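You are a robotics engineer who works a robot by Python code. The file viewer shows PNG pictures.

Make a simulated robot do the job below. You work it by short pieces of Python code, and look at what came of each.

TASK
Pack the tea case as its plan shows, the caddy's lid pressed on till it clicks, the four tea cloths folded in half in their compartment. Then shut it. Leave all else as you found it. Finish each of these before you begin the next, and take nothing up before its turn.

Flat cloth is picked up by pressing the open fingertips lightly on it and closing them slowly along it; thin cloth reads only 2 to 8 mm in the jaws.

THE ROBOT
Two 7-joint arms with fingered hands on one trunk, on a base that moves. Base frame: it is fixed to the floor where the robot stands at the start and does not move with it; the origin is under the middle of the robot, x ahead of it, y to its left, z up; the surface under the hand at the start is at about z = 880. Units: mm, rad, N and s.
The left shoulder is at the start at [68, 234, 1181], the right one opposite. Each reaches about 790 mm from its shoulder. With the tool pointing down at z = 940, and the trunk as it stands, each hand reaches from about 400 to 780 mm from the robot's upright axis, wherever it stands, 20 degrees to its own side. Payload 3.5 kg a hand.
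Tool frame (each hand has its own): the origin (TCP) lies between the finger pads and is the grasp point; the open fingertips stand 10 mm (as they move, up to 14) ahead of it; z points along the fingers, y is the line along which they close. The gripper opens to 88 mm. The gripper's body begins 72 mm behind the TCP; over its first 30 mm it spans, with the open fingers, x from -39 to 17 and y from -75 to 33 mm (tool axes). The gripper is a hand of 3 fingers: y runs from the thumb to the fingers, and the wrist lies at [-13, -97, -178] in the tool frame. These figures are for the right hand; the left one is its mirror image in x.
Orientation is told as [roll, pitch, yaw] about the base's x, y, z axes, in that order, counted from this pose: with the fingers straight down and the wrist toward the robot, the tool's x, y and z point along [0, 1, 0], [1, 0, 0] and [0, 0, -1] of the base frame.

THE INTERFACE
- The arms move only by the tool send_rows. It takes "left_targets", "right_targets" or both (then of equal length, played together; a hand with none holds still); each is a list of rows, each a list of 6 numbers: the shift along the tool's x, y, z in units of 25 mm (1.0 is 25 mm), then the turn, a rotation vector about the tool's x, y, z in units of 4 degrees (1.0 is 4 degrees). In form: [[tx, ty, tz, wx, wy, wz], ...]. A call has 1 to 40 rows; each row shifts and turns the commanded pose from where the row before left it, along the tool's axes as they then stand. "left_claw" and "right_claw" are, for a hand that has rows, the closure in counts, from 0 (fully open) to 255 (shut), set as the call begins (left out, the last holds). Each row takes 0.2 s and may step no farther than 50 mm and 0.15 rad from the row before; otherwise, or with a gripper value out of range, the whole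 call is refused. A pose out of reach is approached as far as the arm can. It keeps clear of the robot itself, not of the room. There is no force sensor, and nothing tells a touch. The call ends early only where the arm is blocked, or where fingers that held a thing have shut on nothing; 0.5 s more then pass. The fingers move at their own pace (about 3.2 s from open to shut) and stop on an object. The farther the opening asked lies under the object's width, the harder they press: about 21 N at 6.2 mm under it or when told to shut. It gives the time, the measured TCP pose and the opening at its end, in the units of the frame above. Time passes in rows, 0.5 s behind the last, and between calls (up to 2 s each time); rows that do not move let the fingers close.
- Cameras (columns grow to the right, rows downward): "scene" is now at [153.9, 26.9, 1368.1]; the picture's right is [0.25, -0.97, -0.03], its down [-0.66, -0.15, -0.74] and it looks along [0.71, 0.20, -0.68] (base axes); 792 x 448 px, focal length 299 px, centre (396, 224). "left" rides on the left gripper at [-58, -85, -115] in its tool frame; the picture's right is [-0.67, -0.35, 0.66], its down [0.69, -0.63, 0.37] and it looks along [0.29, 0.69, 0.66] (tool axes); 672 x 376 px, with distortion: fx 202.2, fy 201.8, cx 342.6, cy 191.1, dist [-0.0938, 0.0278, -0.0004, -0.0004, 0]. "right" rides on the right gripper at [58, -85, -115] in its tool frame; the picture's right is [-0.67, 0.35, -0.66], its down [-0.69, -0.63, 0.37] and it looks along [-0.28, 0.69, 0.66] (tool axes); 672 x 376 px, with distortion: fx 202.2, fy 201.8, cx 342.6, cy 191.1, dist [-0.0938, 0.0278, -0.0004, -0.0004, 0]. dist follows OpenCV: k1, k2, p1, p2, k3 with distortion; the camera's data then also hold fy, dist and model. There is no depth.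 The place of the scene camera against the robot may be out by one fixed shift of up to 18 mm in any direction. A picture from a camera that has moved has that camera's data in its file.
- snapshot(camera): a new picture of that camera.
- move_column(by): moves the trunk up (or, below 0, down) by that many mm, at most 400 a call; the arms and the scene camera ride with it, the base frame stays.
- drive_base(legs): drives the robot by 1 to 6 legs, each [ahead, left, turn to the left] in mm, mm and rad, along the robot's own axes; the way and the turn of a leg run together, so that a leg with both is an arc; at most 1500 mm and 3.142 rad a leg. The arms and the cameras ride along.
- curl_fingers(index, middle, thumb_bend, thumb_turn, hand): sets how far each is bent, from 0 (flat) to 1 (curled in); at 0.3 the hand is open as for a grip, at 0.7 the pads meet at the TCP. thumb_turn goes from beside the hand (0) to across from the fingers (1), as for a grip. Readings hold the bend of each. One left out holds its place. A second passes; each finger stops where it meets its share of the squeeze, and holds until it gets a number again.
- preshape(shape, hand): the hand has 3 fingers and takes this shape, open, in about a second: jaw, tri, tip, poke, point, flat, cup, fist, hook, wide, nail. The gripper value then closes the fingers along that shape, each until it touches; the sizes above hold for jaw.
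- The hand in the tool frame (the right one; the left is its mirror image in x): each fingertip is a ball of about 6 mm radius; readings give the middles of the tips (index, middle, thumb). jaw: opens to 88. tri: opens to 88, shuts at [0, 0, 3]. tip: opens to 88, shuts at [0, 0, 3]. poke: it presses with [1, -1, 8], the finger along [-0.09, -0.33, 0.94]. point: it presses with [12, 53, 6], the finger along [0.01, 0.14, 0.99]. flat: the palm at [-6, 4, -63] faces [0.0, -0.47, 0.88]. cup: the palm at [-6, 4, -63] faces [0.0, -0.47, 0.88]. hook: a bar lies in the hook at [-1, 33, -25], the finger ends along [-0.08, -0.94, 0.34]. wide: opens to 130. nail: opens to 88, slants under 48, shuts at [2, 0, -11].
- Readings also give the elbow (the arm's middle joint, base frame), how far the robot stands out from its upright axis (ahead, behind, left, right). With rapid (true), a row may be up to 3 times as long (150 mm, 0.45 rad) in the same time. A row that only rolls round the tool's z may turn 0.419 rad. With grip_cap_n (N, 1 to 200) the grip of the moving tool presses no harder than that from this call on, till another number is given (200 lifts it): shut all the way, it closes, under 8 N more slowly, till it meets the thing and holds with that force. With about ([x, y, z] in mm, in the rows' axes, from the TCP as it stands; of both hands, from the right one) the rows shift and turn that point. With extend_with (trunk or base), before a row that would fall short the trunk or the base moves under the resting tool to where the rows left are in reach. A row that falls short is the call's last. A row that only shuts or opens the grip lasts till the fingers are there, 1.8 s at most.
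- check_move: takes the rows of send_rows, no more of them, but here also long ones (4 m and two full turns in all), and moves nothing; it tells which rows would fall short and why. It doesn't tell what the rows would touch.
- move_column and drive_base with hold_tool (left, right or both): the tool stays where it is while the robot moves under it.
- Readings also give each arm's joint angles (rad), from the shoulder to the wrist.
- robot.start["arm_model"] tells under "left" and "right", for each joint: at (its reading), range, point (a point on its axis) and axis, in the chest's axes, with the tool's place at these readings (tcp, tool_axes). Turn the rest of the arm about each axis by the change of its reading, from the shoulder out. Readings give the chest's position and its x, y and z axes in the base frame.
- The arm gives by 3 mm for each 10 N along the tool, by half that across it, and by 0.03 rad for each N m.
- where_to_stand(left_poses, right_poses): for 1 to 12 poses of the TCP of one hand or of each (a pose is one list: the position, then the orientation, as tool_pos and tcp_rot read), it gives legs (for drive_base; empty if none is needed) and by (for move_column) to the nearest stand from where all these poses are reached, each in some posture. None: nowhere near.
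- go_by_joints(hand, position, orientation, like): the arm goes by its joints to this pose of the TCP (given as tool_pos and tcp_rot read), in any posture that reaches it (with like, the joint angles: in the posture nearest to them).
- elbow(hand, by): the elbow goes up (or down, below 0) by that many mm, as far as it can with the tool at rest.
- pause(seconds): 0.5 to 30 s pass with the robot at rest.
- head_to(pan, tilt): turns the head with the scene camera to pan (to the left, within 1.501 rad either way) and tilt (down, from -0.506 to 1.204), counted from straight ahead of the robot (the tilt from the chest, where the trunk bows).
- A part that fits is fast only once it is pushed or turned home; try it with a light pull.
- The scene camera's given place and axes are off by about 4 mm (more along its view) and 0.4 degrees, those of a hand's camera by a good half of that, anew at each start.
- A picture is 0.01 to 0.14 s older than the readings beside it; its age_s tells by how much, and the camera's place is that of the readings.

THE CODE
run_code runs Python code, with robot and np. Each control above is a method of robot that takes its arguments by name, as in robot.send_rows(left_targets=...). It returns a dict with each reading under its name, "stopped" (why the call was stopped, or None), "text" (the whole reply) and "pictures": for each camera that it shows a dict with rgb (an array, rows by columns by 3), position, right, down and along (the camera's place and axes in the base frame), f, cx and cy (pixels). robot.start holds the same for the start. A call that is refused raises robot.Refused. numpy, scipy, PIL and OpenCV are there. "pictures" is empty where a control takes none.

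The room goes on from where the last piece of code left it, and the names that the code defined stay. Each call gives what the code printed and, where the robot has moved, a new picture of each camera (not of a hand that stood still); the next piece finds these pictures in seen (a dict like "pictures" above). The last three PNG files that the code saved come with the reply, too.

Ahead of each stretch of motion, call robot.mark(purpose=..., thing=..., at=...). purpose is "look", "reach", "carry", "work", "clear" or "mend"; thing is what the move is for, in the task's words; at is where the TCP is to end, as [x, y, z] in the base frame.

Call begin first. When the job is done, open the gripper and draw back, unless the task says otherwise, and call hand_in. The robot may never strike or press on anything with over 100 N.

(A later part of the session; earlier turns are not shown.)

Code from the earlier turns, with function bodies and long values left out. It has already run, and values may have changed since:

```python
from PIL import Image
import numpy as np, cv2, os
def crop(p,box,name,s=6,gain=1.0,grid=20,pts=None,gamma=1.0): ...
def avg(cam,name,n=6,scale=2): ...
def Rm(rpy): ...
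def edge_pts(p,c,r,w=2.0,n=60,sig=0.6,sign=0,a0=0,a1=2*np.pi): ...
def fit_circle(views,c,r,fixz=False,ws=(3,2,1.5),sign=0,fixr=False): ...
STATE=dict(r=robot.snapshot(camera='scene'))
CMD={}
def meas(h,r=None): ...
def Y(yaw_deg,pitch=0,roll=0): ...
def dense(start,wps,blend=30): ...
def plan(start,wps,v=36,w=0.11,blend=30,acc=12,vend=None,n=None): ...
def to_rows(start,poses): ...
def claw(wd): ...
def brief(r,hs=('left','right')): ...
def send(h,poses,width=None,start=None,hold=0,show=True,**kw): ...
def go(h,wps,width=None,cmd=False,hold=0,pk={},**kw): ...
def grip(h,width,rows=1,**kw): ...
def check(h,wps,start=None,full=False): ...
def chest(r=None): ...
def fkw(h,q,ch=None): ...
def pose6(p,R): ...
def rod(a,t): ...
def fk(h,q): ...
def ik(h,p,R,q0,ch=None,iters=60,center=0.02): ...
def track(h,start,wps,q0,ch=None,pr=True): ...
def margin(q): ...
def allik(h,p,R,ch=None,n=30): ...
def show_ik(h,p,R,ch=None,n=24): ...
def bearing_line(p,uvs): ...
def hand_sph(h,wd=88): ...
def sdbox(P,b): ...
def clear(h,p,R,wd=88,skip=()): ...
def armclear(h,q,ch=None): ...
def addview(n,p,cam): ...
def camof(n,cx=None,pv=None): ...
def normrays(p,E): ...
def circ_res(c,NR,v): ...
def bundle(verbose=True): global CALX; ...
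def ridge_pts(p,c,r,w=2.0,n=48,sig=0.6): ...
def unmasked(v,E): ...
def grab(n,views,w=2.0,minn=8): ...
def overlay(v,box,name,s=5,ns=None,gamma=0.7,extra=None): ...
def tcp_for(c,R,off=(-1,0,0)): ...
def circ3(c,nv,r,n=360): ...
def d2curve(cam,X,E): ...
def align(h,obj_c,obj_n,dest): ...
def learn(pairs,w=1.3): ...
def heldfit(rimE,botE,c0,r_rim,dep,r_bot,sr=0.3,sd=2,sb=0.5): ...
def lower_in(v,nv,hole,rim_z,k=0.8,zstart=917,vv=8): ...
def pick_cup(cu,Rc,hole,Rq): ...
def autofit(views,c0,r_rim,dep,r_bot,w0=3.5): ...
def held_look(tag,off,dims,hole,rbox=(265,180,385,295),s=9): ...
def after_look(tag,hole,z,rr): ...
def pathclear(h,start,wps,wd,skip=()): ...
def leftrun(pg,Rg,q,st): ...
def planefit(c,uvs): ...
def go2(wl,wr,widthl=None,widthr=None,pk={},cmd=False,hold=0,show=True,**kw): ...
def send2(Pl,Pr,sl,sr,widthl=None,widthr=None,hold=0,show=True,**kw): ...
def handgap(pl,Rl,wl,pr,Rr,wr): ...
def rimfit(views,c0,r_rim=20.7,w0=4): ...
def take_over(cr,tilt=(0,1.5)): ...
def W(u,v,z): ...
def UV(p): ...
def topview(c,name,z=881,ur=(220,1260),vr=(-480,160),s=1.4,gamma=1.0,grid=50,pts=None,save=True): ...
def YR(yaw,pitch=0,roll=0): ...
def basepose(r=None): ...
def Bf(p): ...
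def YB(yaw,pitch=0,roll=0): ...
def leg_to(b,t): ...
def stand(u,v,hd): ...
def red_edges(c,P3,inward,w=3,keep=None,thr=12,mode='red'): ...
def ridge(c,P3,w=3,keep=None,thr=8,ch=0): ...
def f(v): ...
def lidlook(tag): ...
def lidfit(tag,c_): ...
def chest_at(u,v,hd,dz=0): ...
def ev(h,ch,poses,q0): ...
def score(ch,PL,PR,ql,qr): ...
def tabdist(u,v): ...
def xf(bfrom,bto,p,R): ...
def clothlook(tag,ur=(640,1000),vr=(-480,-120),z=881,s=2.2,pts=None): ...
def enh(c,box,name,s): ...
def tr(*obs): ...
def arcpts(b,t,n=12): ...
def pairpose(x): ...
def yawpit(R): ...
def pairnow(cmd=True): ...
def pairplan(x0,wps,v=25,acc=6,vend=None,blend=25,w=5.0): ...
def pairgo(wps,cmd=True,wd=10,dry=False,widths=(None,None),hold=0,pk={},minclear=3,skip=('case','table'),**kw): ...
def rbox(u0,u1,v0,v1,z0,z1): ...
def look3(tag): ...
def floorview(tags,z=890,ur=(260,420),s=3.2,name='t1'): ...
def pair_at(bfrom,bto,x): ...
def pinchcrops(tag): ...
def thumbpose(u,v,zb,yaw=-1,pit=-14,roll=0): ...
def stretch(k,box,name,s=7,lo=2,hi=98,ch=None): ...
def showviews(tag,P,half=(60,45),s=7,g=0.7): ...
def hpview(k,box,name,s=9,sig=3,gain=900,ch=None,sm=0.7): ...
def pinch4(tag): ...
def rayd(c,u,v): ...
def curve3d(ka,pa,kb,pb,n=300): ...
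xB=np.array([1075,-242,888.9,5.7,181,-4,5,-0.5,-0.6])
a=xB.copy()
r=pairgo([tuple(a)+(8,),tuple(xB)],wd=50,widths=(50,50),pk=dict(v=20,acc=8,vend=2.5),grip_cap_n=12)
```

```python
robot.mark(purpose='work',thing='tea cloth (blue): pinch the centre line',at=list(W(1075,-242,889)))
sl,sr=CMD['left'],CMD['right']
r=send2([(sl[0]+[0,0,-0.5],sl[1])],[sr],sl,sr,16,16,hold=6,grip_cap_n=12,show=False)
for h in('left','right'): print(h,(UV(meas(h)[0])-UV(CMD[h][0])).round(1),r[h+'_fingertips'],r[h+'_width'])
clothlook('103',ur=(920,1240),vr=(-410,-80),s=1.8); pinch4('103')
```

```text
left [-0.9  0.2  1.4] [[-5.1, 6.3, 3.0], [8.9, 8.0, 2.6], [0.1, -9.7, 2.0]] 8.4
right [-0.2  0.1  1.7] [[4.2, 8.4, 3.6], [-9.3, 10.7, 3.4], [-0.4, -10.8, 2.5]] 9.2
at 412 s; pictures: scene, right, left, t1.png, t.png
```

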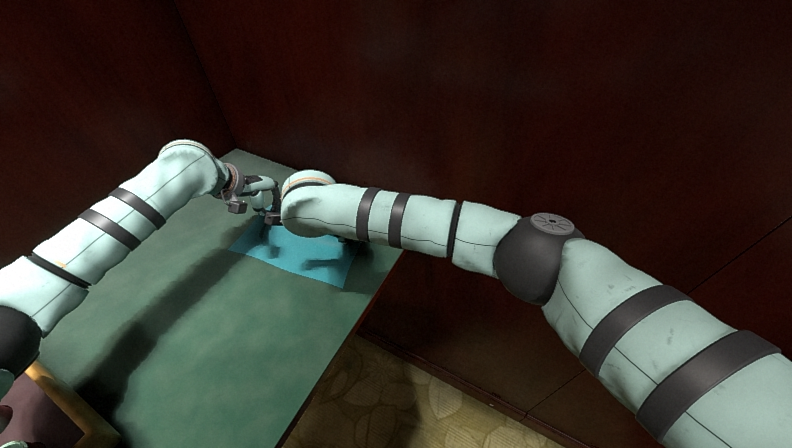

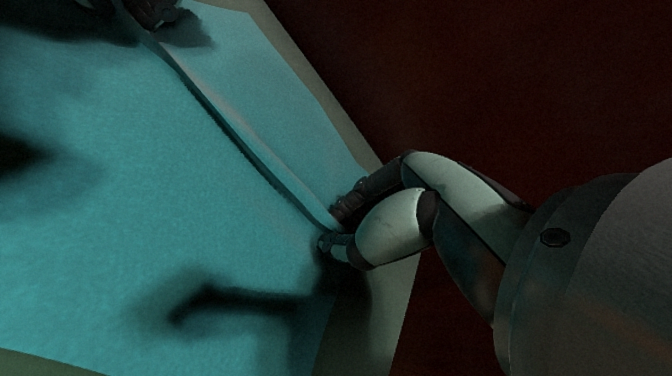

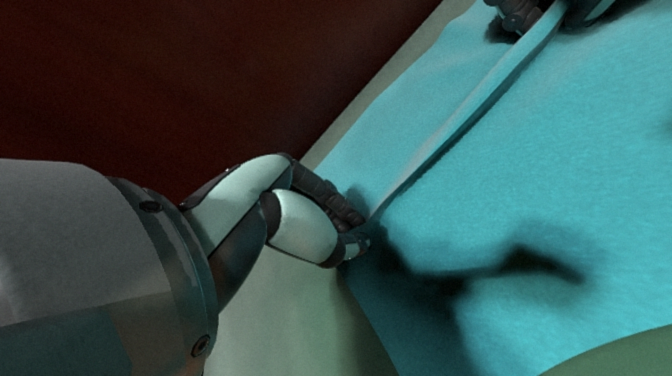

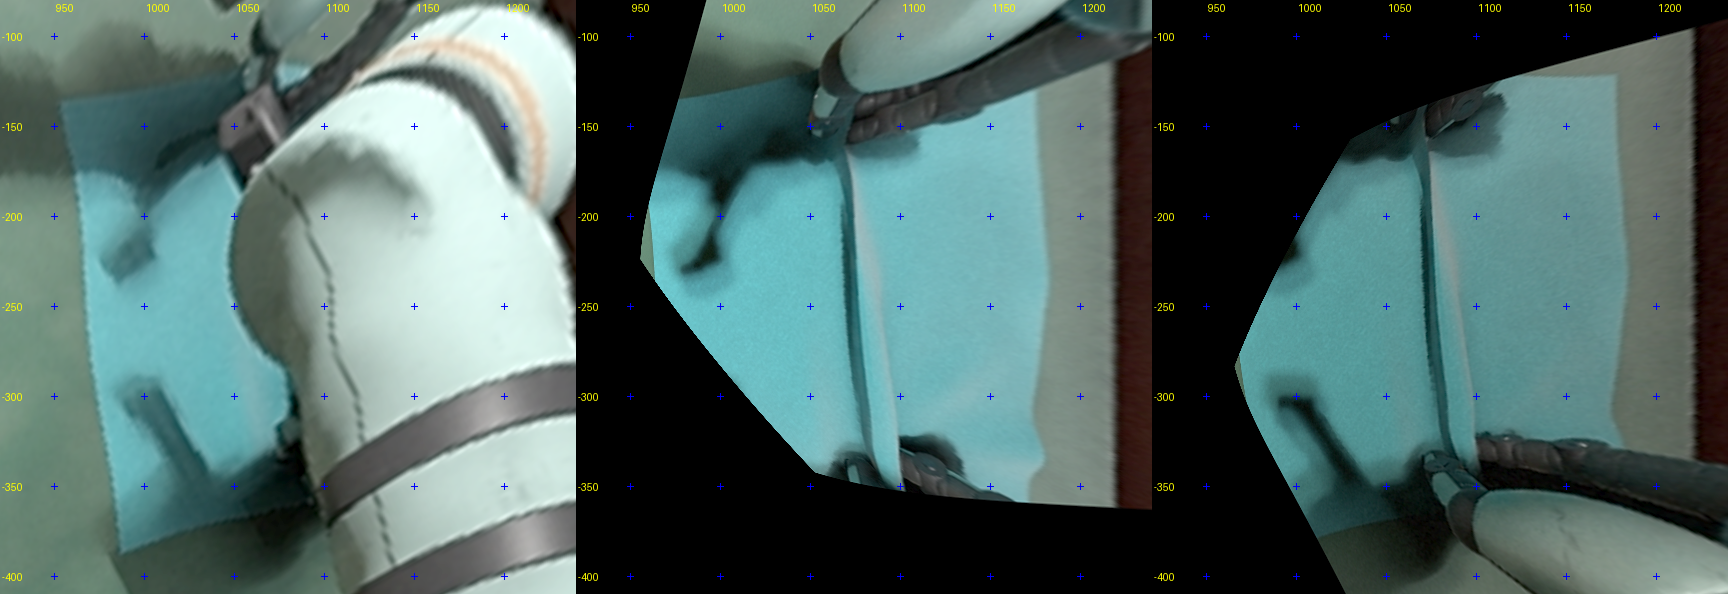

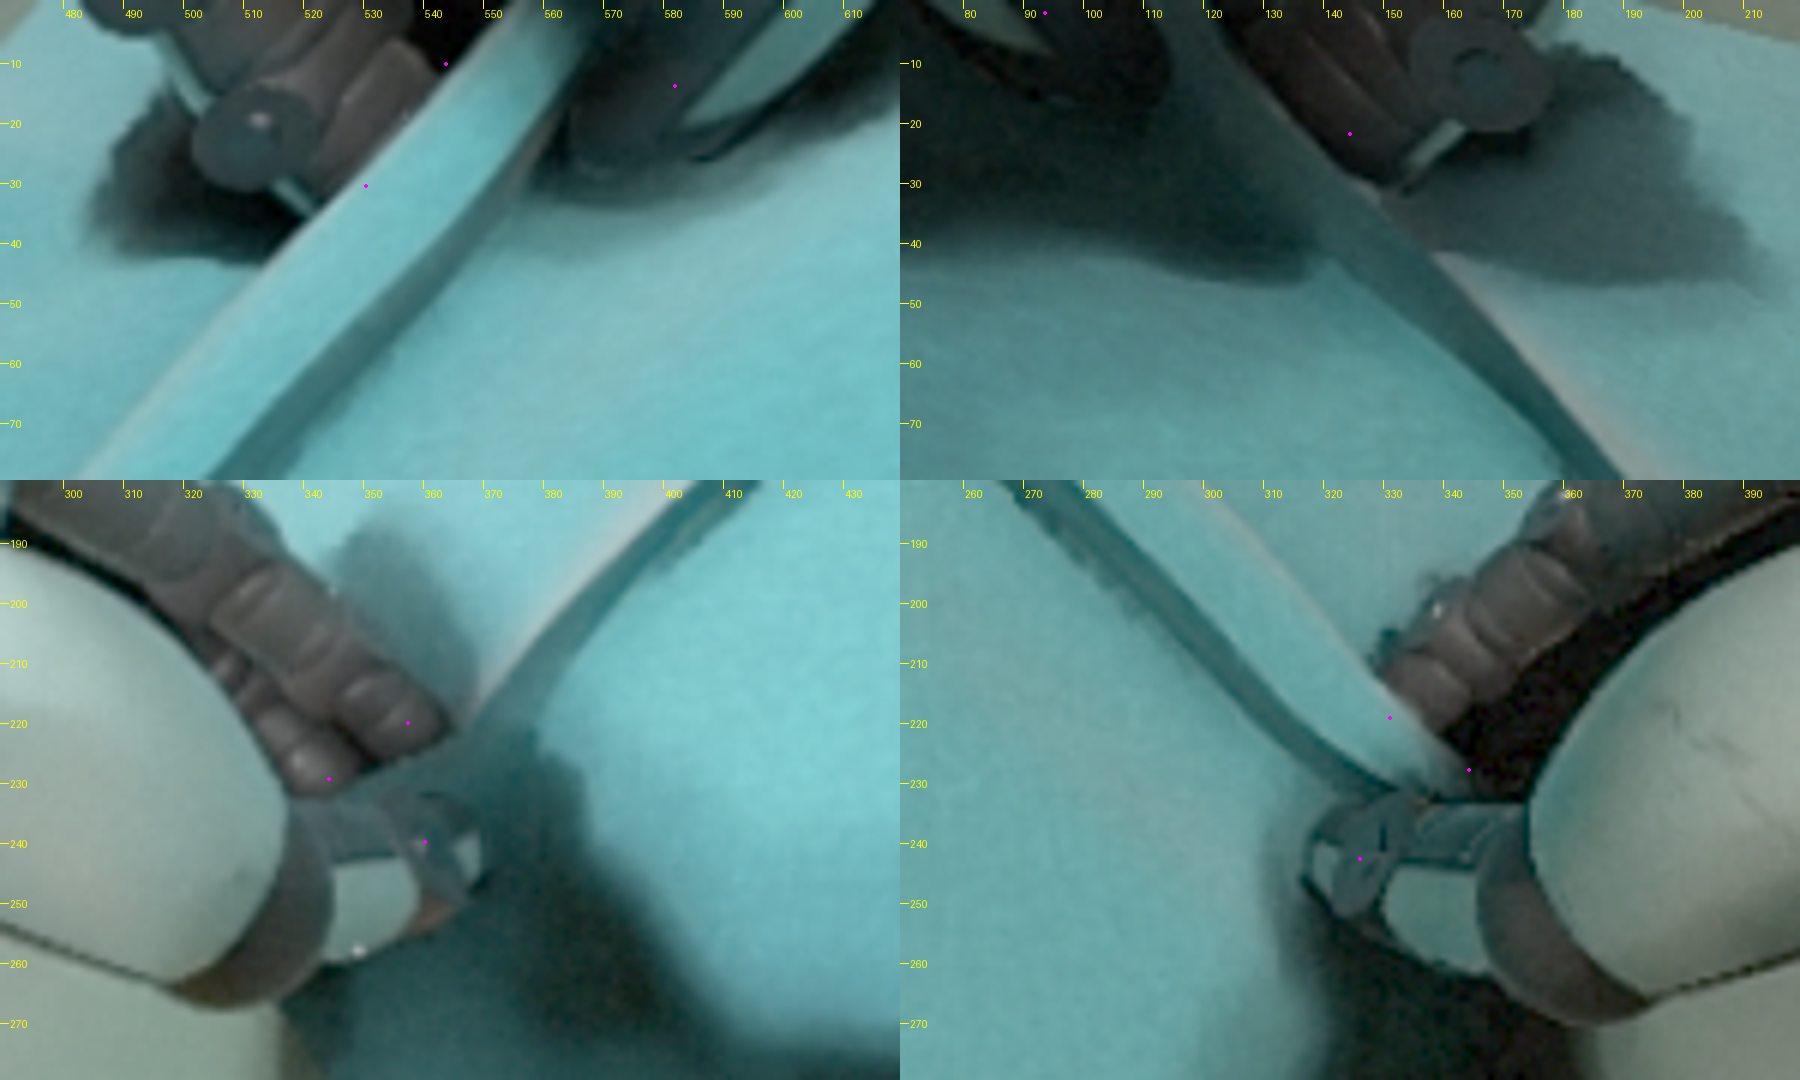

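```python
sl,sr=CMD['left'],CMD['right']
r=send2([sl],[sr],sl,sr,0,0,hold=3,grip_cap_n=10,show=False)
for h in('left','right'): print(h,(UV(meas(h)[0])-UV(CMD[h][0])).round(1),r[h+'_fingertips'],r[h+'_width'])
robot.mark(purpose='carry',thing='tea cloth (blue)',at=list(W(1073,-244,940)))
r=pairgo([(1073,-244,940,5.5,179,-4,5,0,0)],pk=dict(v=10,acc=3))
print(r['left_fingertips'],r['right_fingertips'])
look3('104'); pinch4('104')
```

```text
left [-1.  -0.1  1.2] [[-3.6, 4.6, 2.9], [9.3, 3.5, 1.9], [-0.2, -7.0, 2.2]] 3.4
right [-0.1  0.1  1.5] [[5.0, 5.3, 2.6], [-9.9, 6.8, 1.9], [0.6, -6.2, 0.9]] 4.9
rows 8 gap 29 {}
every row is in reach
t 415.4 stopped None
 left pos [1053.0, -213.9, 940.9] rot [0.2, -0.3, -1.5] w 2.9 elbow [670.0, -211.0, 1071.0] q [0.97, 0.91, -0.57, 1.42, 1.51, -1.34, 0.42]
 right pos [1061.0, -394.1, 940.5] rot [-0.1, -0.5, 7.3] w 5.2 elbow [982.0, -708.9, 1118.0] q [1.53, 0.11, -1.17, 1.15, 1.31, -1.99, 2.24]
 chest [605.4, -709.2, 1166.1] base [596.1, -714.8, 0.428]
[[-4.4, 5.3, 3.4], [8.5, 3.2, 2.4], [-0.4, -7.0, 1.6]] [[5.0, 5.3, 2.6], [-10.3, 5.8, 1.6], [0.6, -6.2, 0.9]]
at 415 s; pictures: scene, right, left, t.png
```

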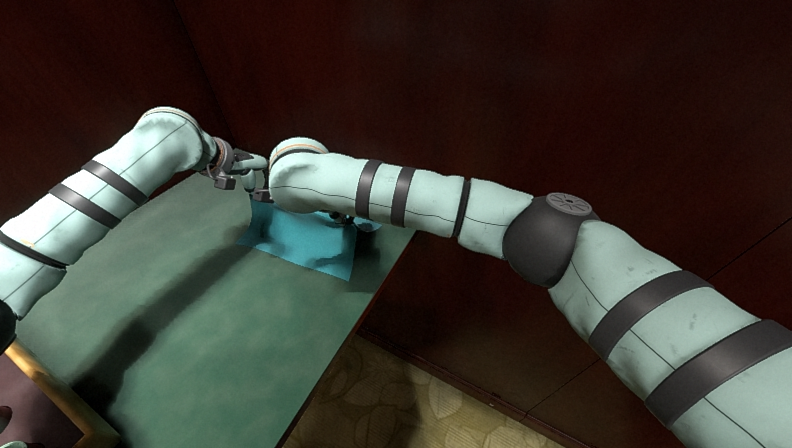

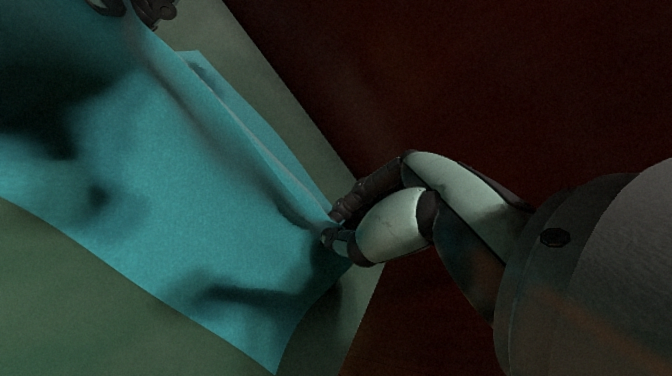

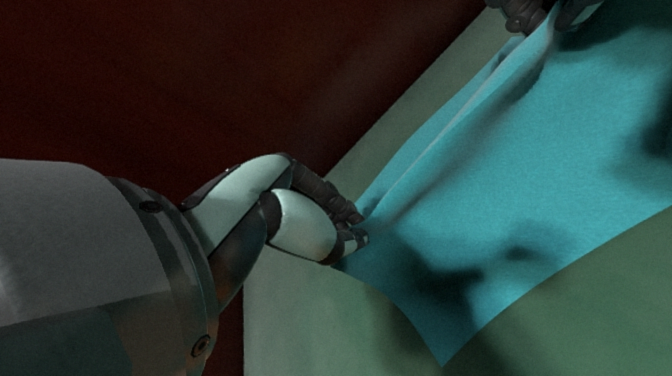

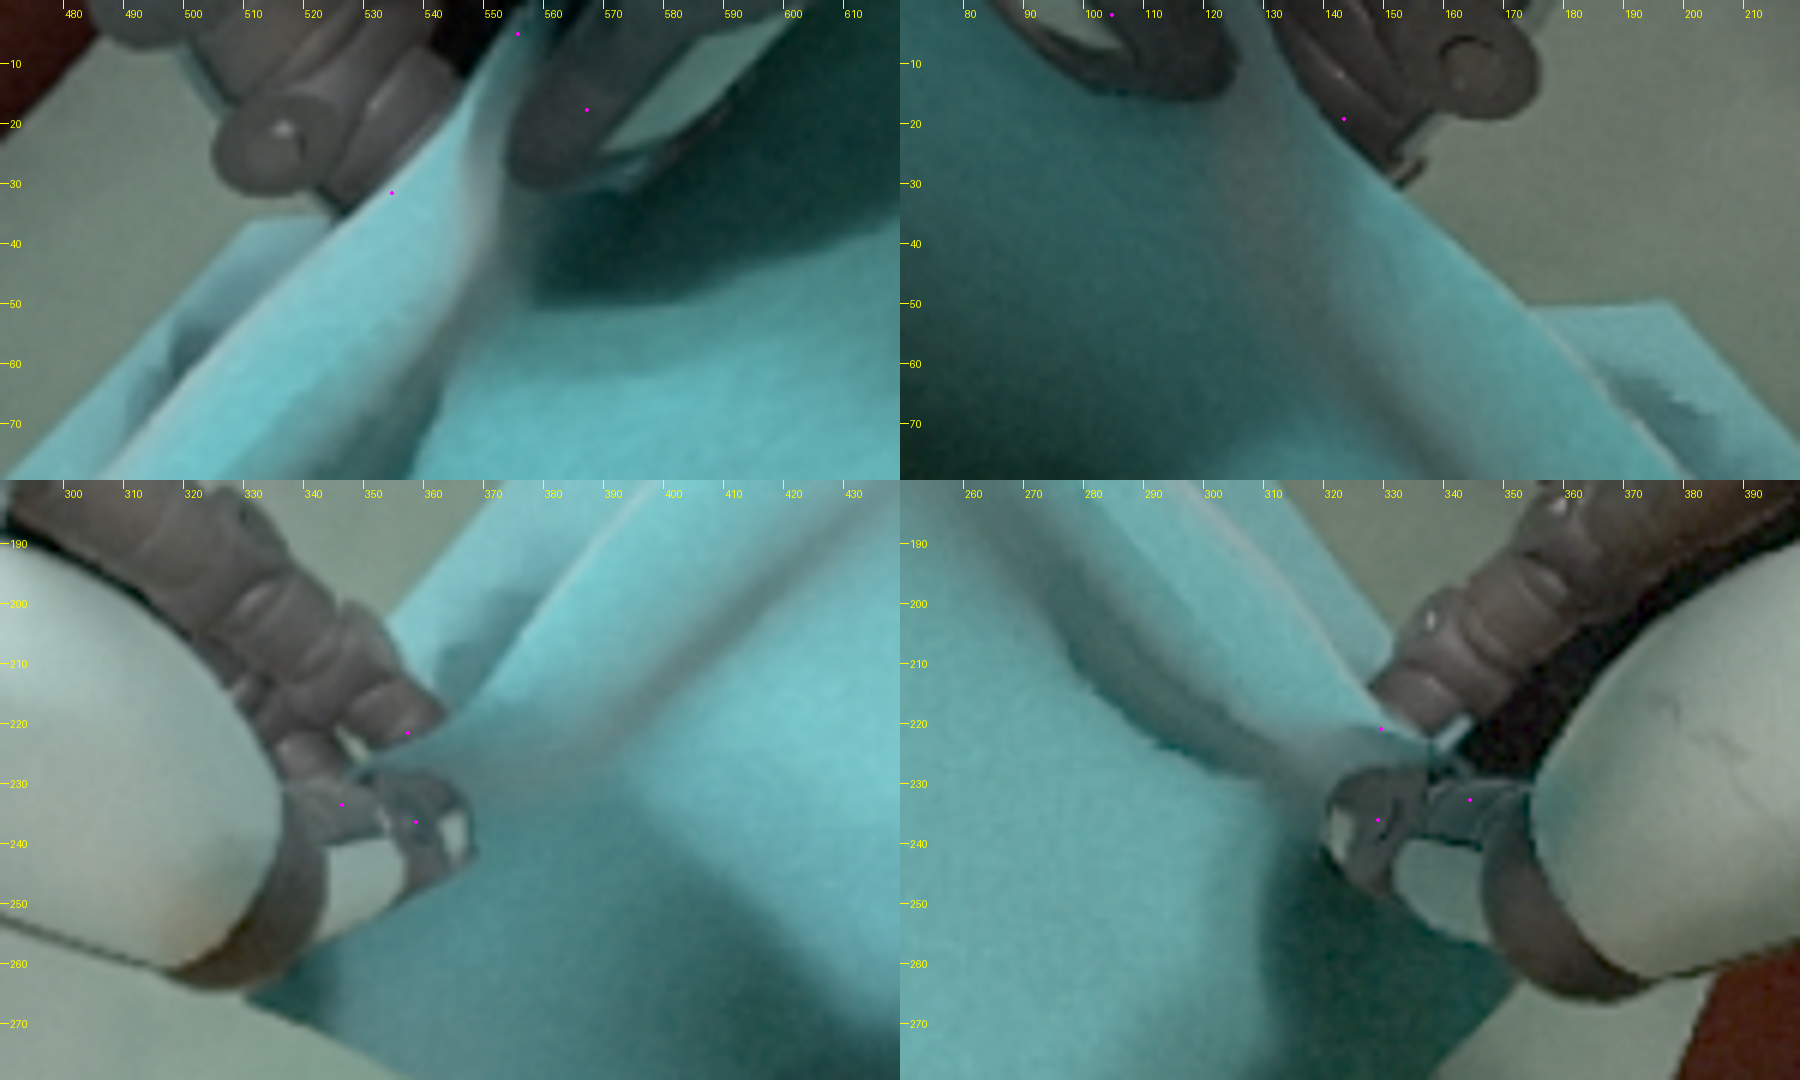

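```python
b0=basepose(); Q=stand(-30,-545,30)
xc=pair_at(Q,b0,(417,-152,1116,-0.6,179,-2,10,-14,0)); print(xc.round(1))
robot.mark(purpose='carry',thing='tea cloth (blue)',at=list(W(*xc[:3])))
mid=np.array([1073,-247,1010,4,179,-3.5,6.5,-5,0])
r=pairgo([tuple(mid)+(30,),tuple(xc)],pk=dict(v=20,acc=4))
print(r['left_fingertips'],r['right_fingertips'])
look3('105')
for k in 'HLR':
    c=camof(k+'105'); Image.fromarray(np.clip(255*(c['rgb']/255.)**0.6,0,255).astype('uint8')).resize((c['rgb'].shape[1]*2,c['rgb'].shape[0]*2),Image.LANCZOS).save(k+'.png')
```

```text
[1097.6 -304.5 1116.    -2.8  179.    -2.    10.   -14.     0. ]
rows 15 gap 29 {}
every row is in reach
t 418.9 stopped None
 left pos [1086.3, -276.6, 1117.2] rot [-0.1, -14.3, -7.9] w 2.9 elbow [700.0, -210.0, 1129.0] q [1.2, 0.93, -0.48, 1.54, 1.63, -1.44, 0.53]
 right pos [1068.4, -455.0, 1116.8] rot [0.0, -14.0, 4.0] w 5.2 elbow [1015.0, -753.0, 1238.0] q [1.84, 0.4, -1.2, 1.55, 1.78, -2.41, 2.64]
 chest [605.0, -709.7, 1166.8] base [596.1, -714.8, 0.428]
[[-4.4, 5.3, 3.4], [8.5, 3.2, 2.4], [-0.4, -7.0, 1.6]] [[5.0, 5.3, 2.6], [-10.3, 5.8, 1.6], [0.6, -6.2, 0.9]]
at 421 s; pictures: scene, right, left, H.png, L.png, R.png
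```

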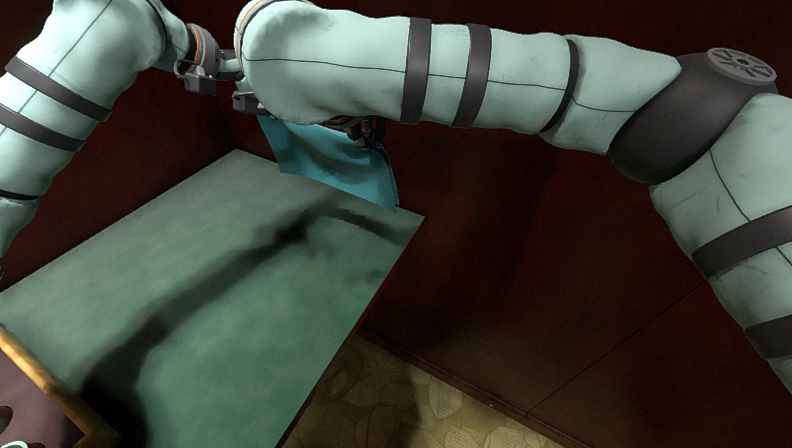

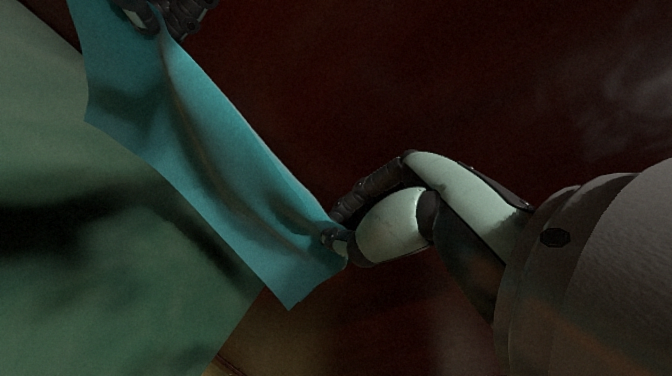

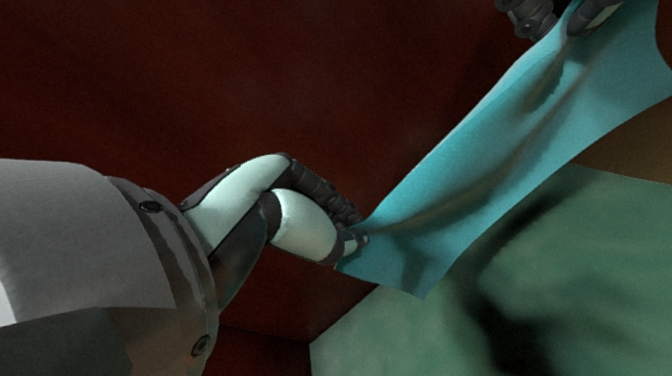

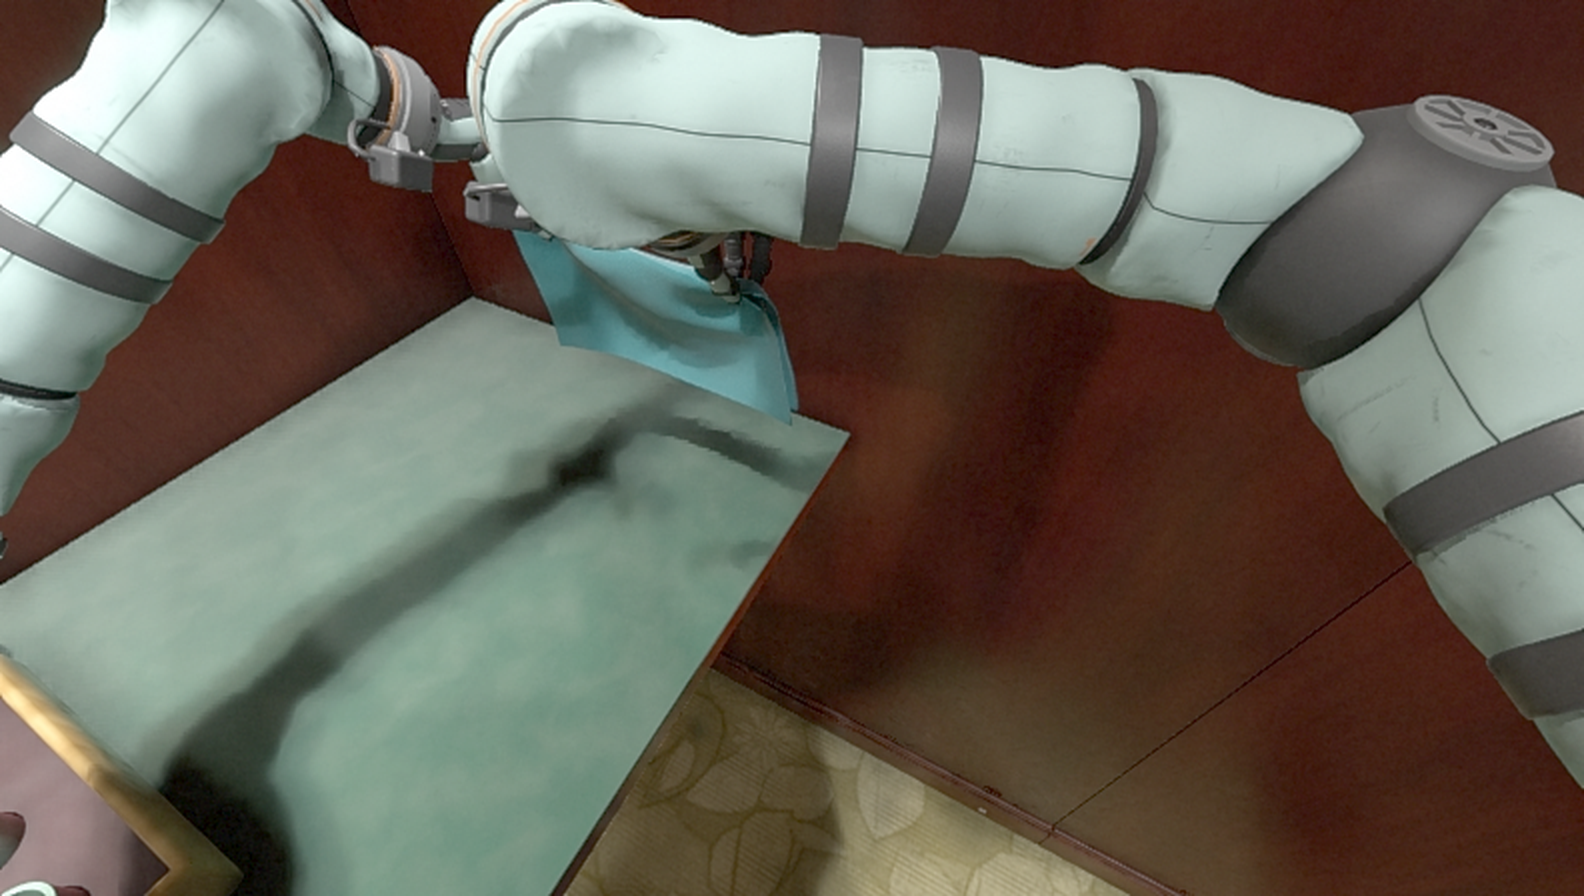

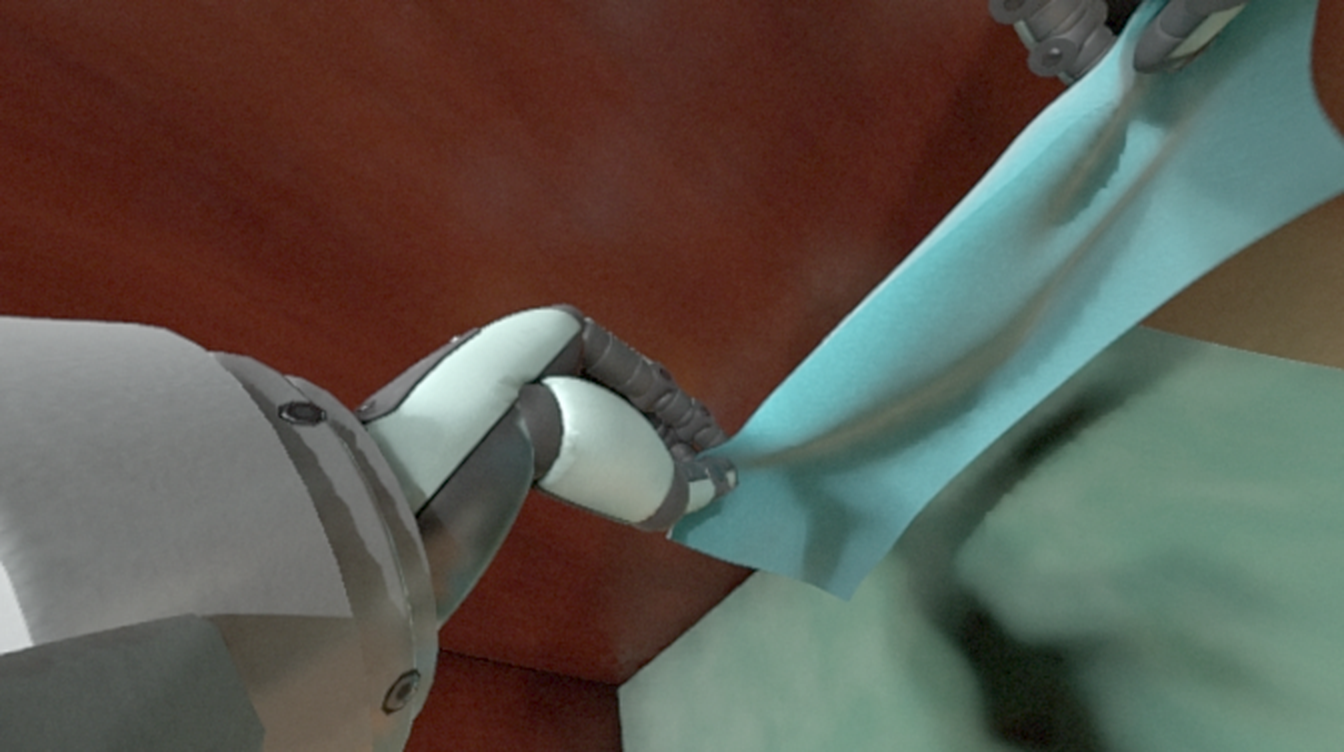

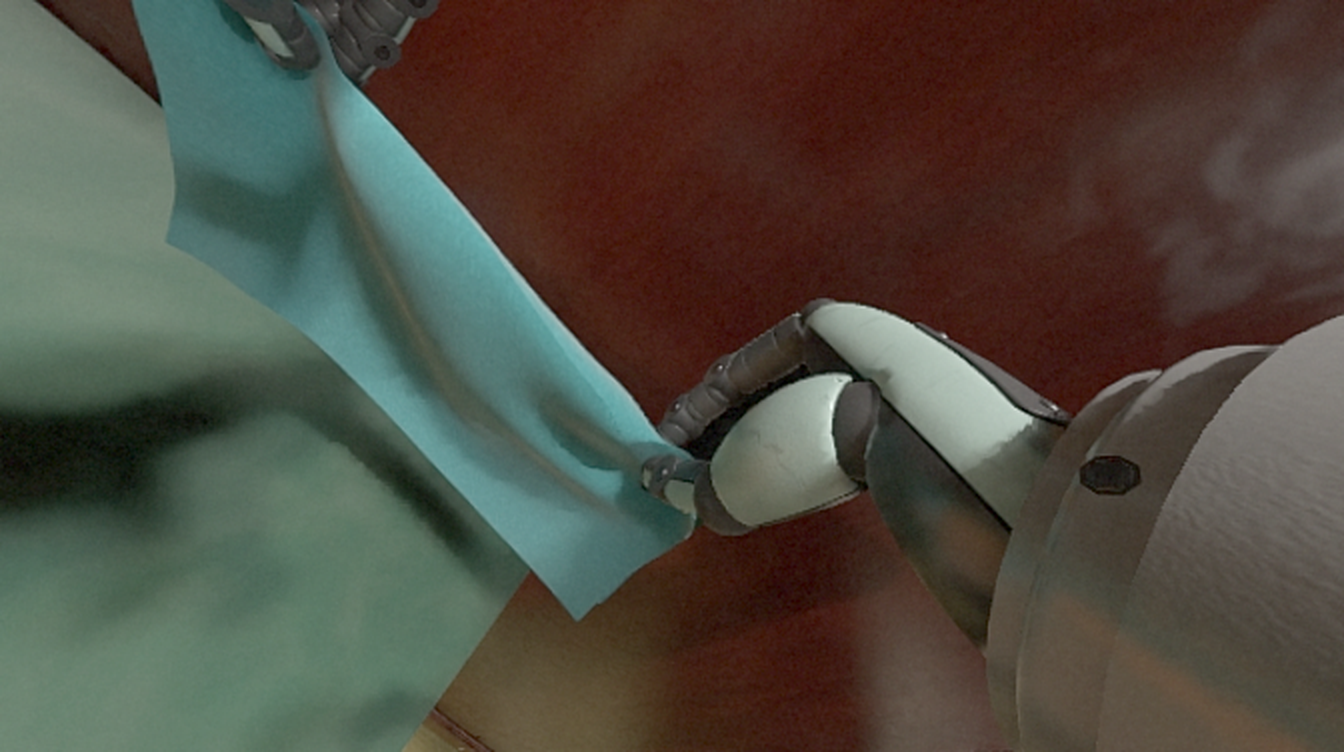

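```python
print('left near',tr(('L105',425,300),('R105',84,121),('H105',280,172)))
print('right near',tr(('R105',288.5,310),('H105',395.5,212)),'right far',tr(('R105',301,301),('H105',399,205)))
b0=basepose(); M1=stand(205,-688,29)
legs=[leg_to(b0,M1),leg_to(M1,Q)]; print(legs)
for a,b in ((b0,M1),(M1,Q)): print(min(tabdist(*UV(np.r_[q[:2],0])[:2]) for q in arcpts(a,b,30)))
xq=pair_at(b0,Q,pairnow(False)); print(xq.round(1))
robot.mark(purpose='carry',thing='tea cloth (blue)',at=list(W(*xq[:3])))
r=robot.drive_base(legs=legs); STATE['r']=r; print(r['text'].split('\n')[0]); brief(r)
CMD['left']=meas('left'); CMD['right']=meas('right'); print(pairnow(False).round(1))
for k,cam in(('L','left'),('R','right'),('H','scene')): a=avg(cam,k.lower()+'106',6,0); addview(k+'106',a,cam)
crop(camof('L106'),(400,80,672,320),'L',s=5,gamma=0.6,grid=20)
crop(camof('R106'),(60,100,320,320),'R',s=5,gamma=0.5,grid=20)
crop(camof('H106'),(225,140,425,300),'H',s=6,gamma=0.6,grid=10)
```

```text
left near (array([1083.6, -196.3, 1003.9]), [1.9, 1.0, 1.1])
right near (array([1085. , -441.6, 1009.7]), [0.8, 0.8]) right far (array([1094. , -444. , 1019.9]), [0.4, 0.4])
[[-382.7622632714992, 197.58303681438952, 0.02142228238853988], [-134.11872173205586, 240.18344963472504, 0.01745329251994321]]
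236.85579544786356
238.46289045301418
[ 415.7 -151.7 1117.    -0.3  179.3   -2.2    9.7  -14.2    0.4]
t: 425.7
t 425.7 stopped None
 left pos [411.1, -85.7, 1117.0] rot [-0.1, -14.3, -5.5] w 2.9 elbow [23.0, -35.0, 1129.0] q [1.2, 0.93, -0.48, 1.54, 1.63, -1.44, 0.53]
 right pos [400.6, -264.8, 1116.4] rot [-0.1, -14.0, 6.4] w 5.2 elbow [360.0, -565.0, 1238.0] q [1.84, 0.4, -1.2, 1.55, 1.77, -2.41, 2.64]
 chest [-52.2, -537.8, 1166.8] base [-62.2, -545.8, 0.473]
[ 415.1 -152.  1116.7   -0.1  179.4   -2.1    9.8  -14.2    0.6]
at 427 s; pictures: scene, right, left, L.png, R.png, H.png
```

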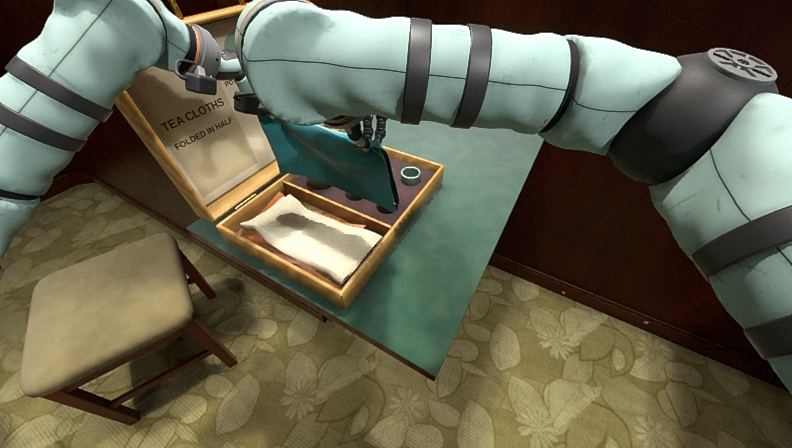

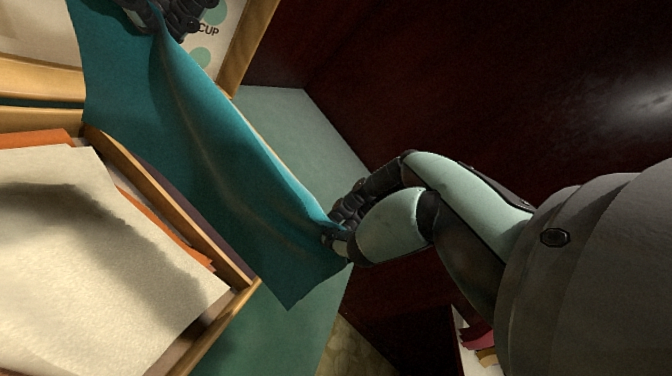

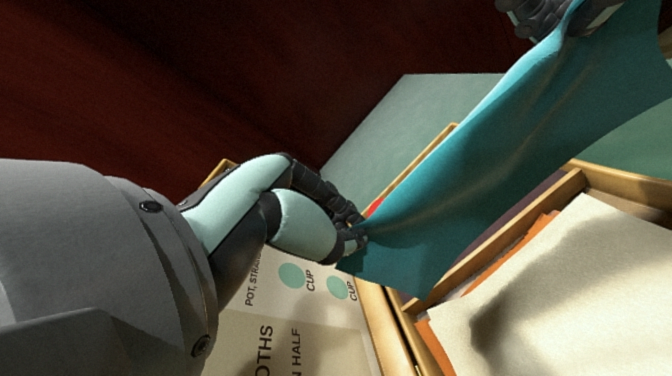

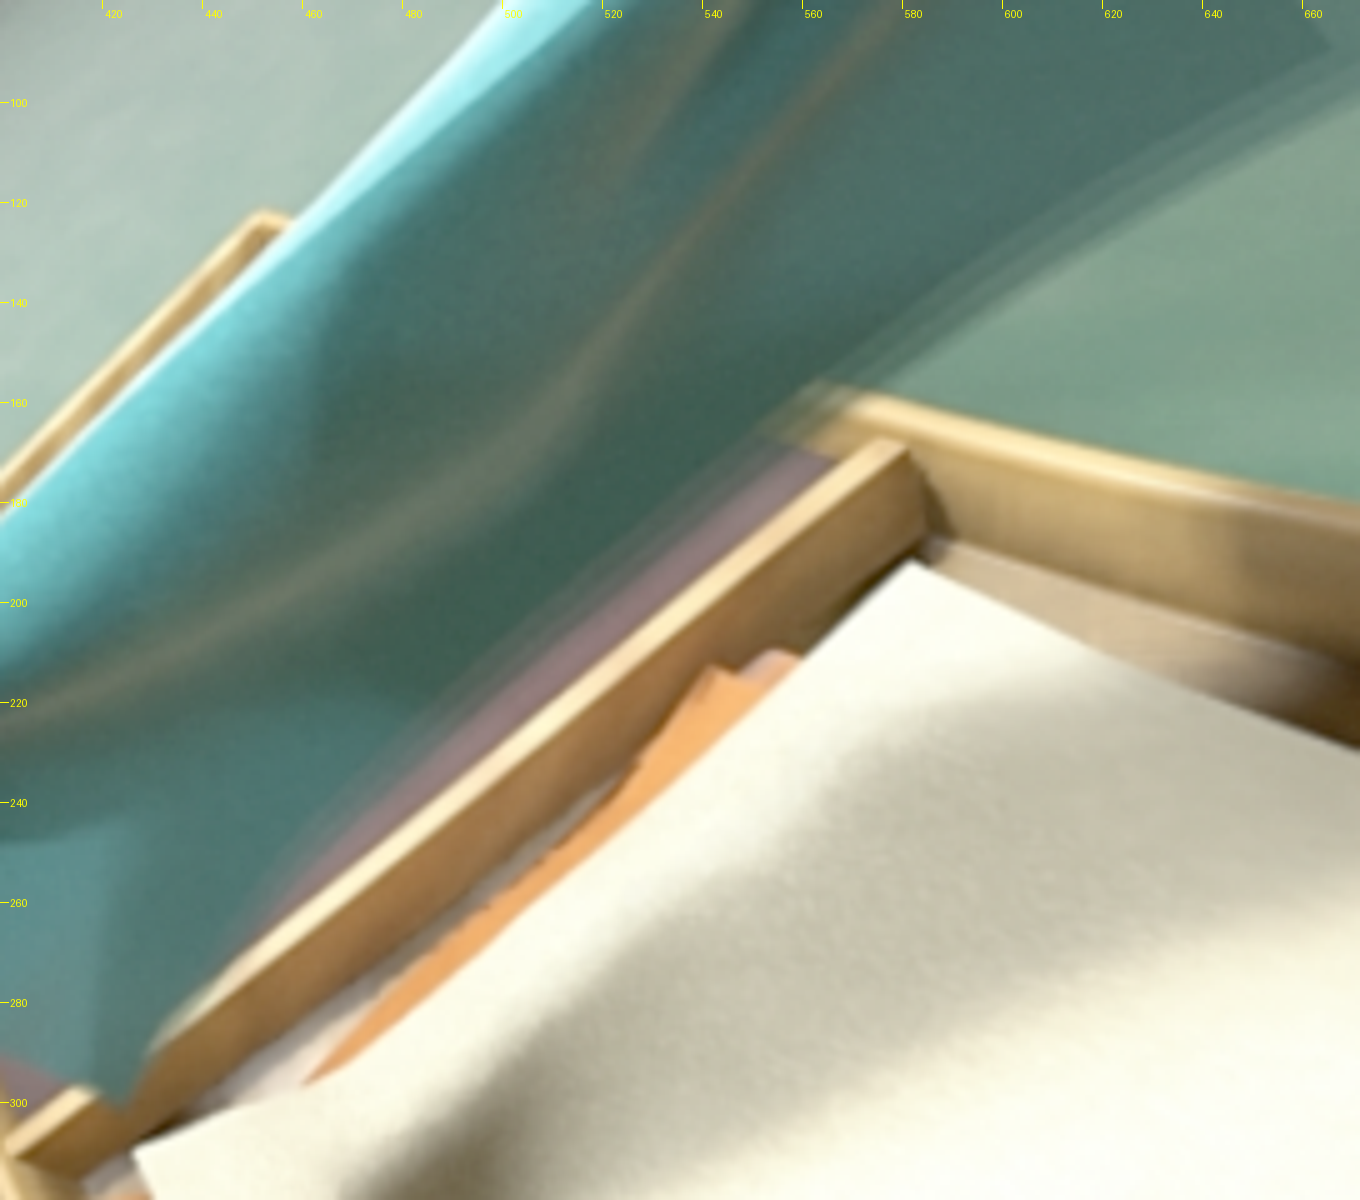

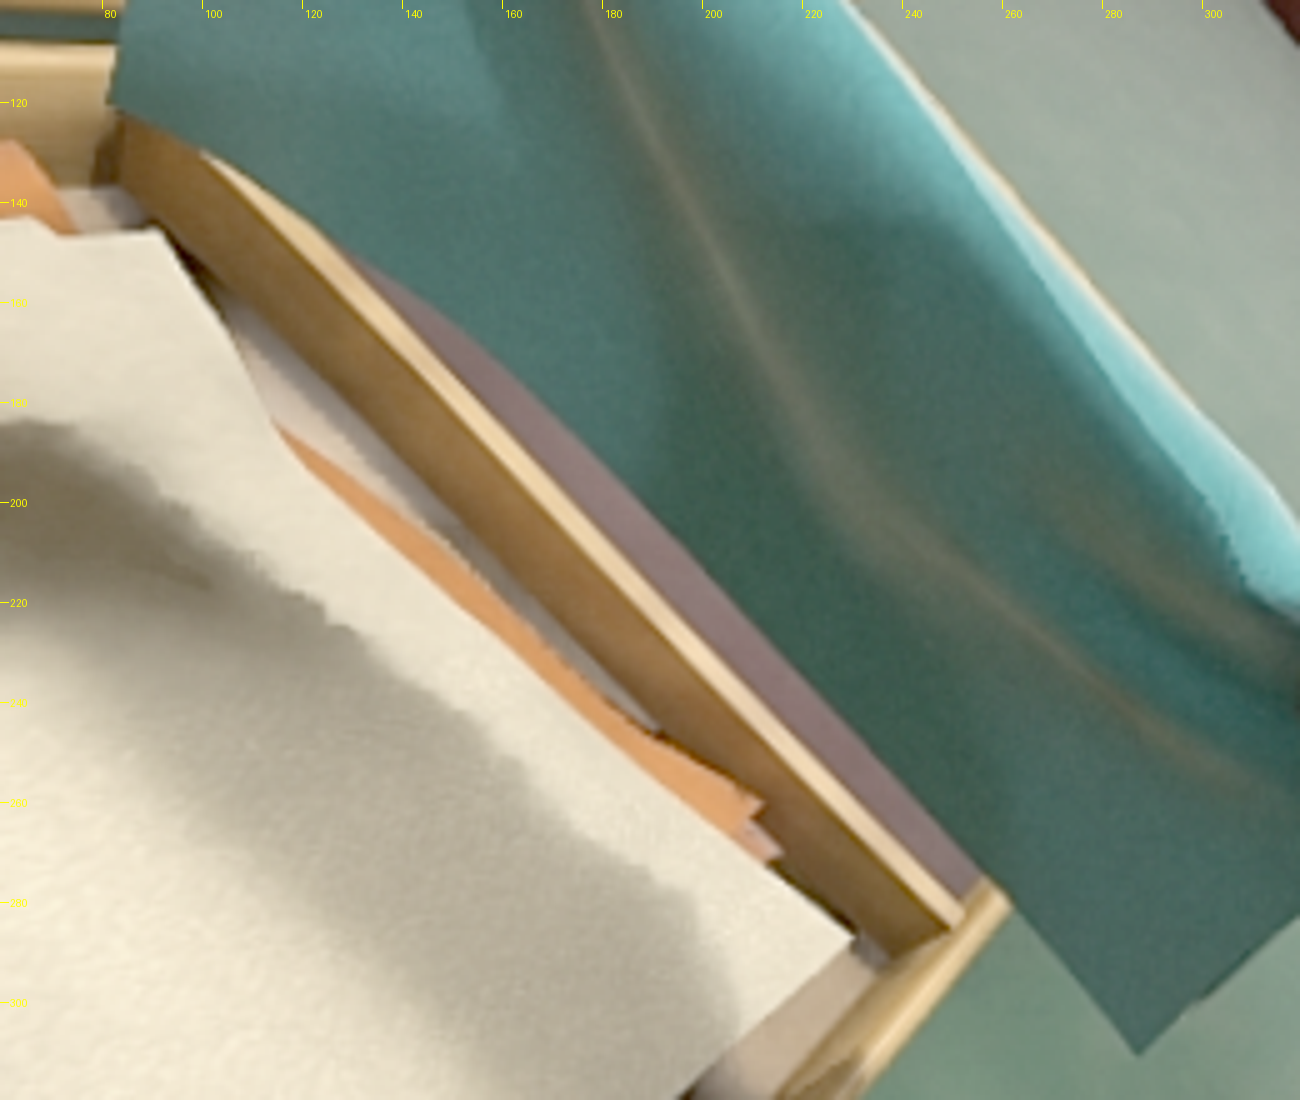

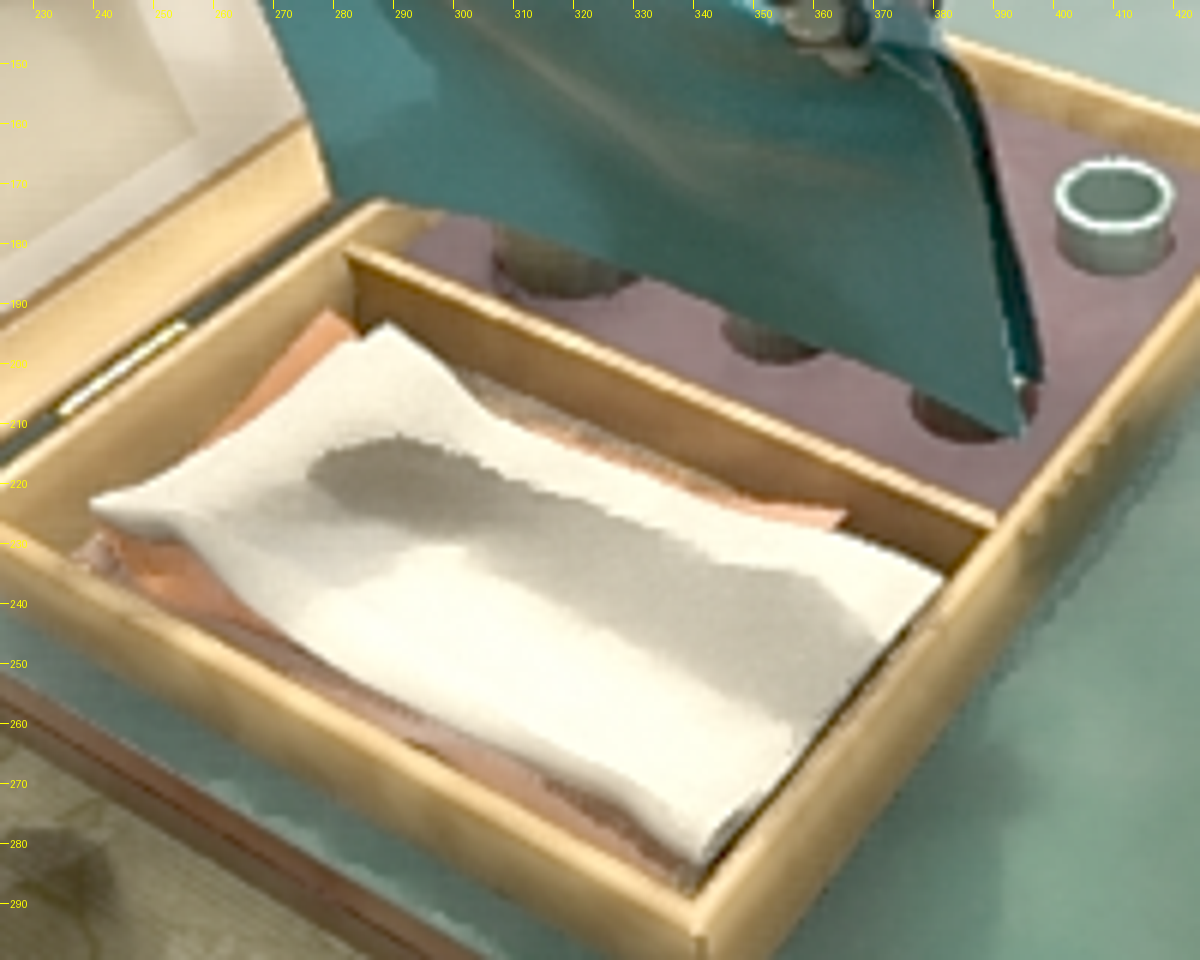

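```python
for k,cam in(('L','left'),('R','right'),('H','scene')): a=avg(cam,k.lower()+'106',4,0); addview(k+'106',a,cam)
eR=[(81,120),(100,129),(120,143),(145,160),(170,185),(200,214),(230,246),(255,274),(287,310)]
eH=[(279.5,172.5),(295,174),(310,177),(330,184),(350,192),(370,201),(394,212)]
print(curve3d('R106',eR,'H106',eH).round(0))
print('left',tr(('R106',81,120),('H106',279.5,172.5),('L106',424,301)),'right',tr(('R106',287,310),('H106',394,212)),'far right',tr(('R106',300,299.5),('H106',398,203)))
crop(camof('L106'),(320,200,470,320),'L',s=8,gamma=0.5,grid=10)
```

```text
[[ 400.  -41. 1001.    0.]
 [ 405.  -50.  999.    0.]
 [ 406.  -70. 1004.    0.]
 [ 411.  -92. 1006.    0.]
 [ 409. -125. 1013.    0.]
 [ 412. -162. 1011.    0.]
 [ 412. -202. 1012.    0.]
 [ 409. -238. 1013.    0.]
 [ 404. -286. 1015.    0.]]
left (array([ 398.2,  -42.8, 1002.1]), [0.8, 0.8, 1.4]) right (array([ 407.7, -288. , 1010.6]), [0.6, 0.6]) far right (array([ 418.2, -289.4, 1022.4]), [0.4, 0.4])
at 427 s; pictures: L.png
```

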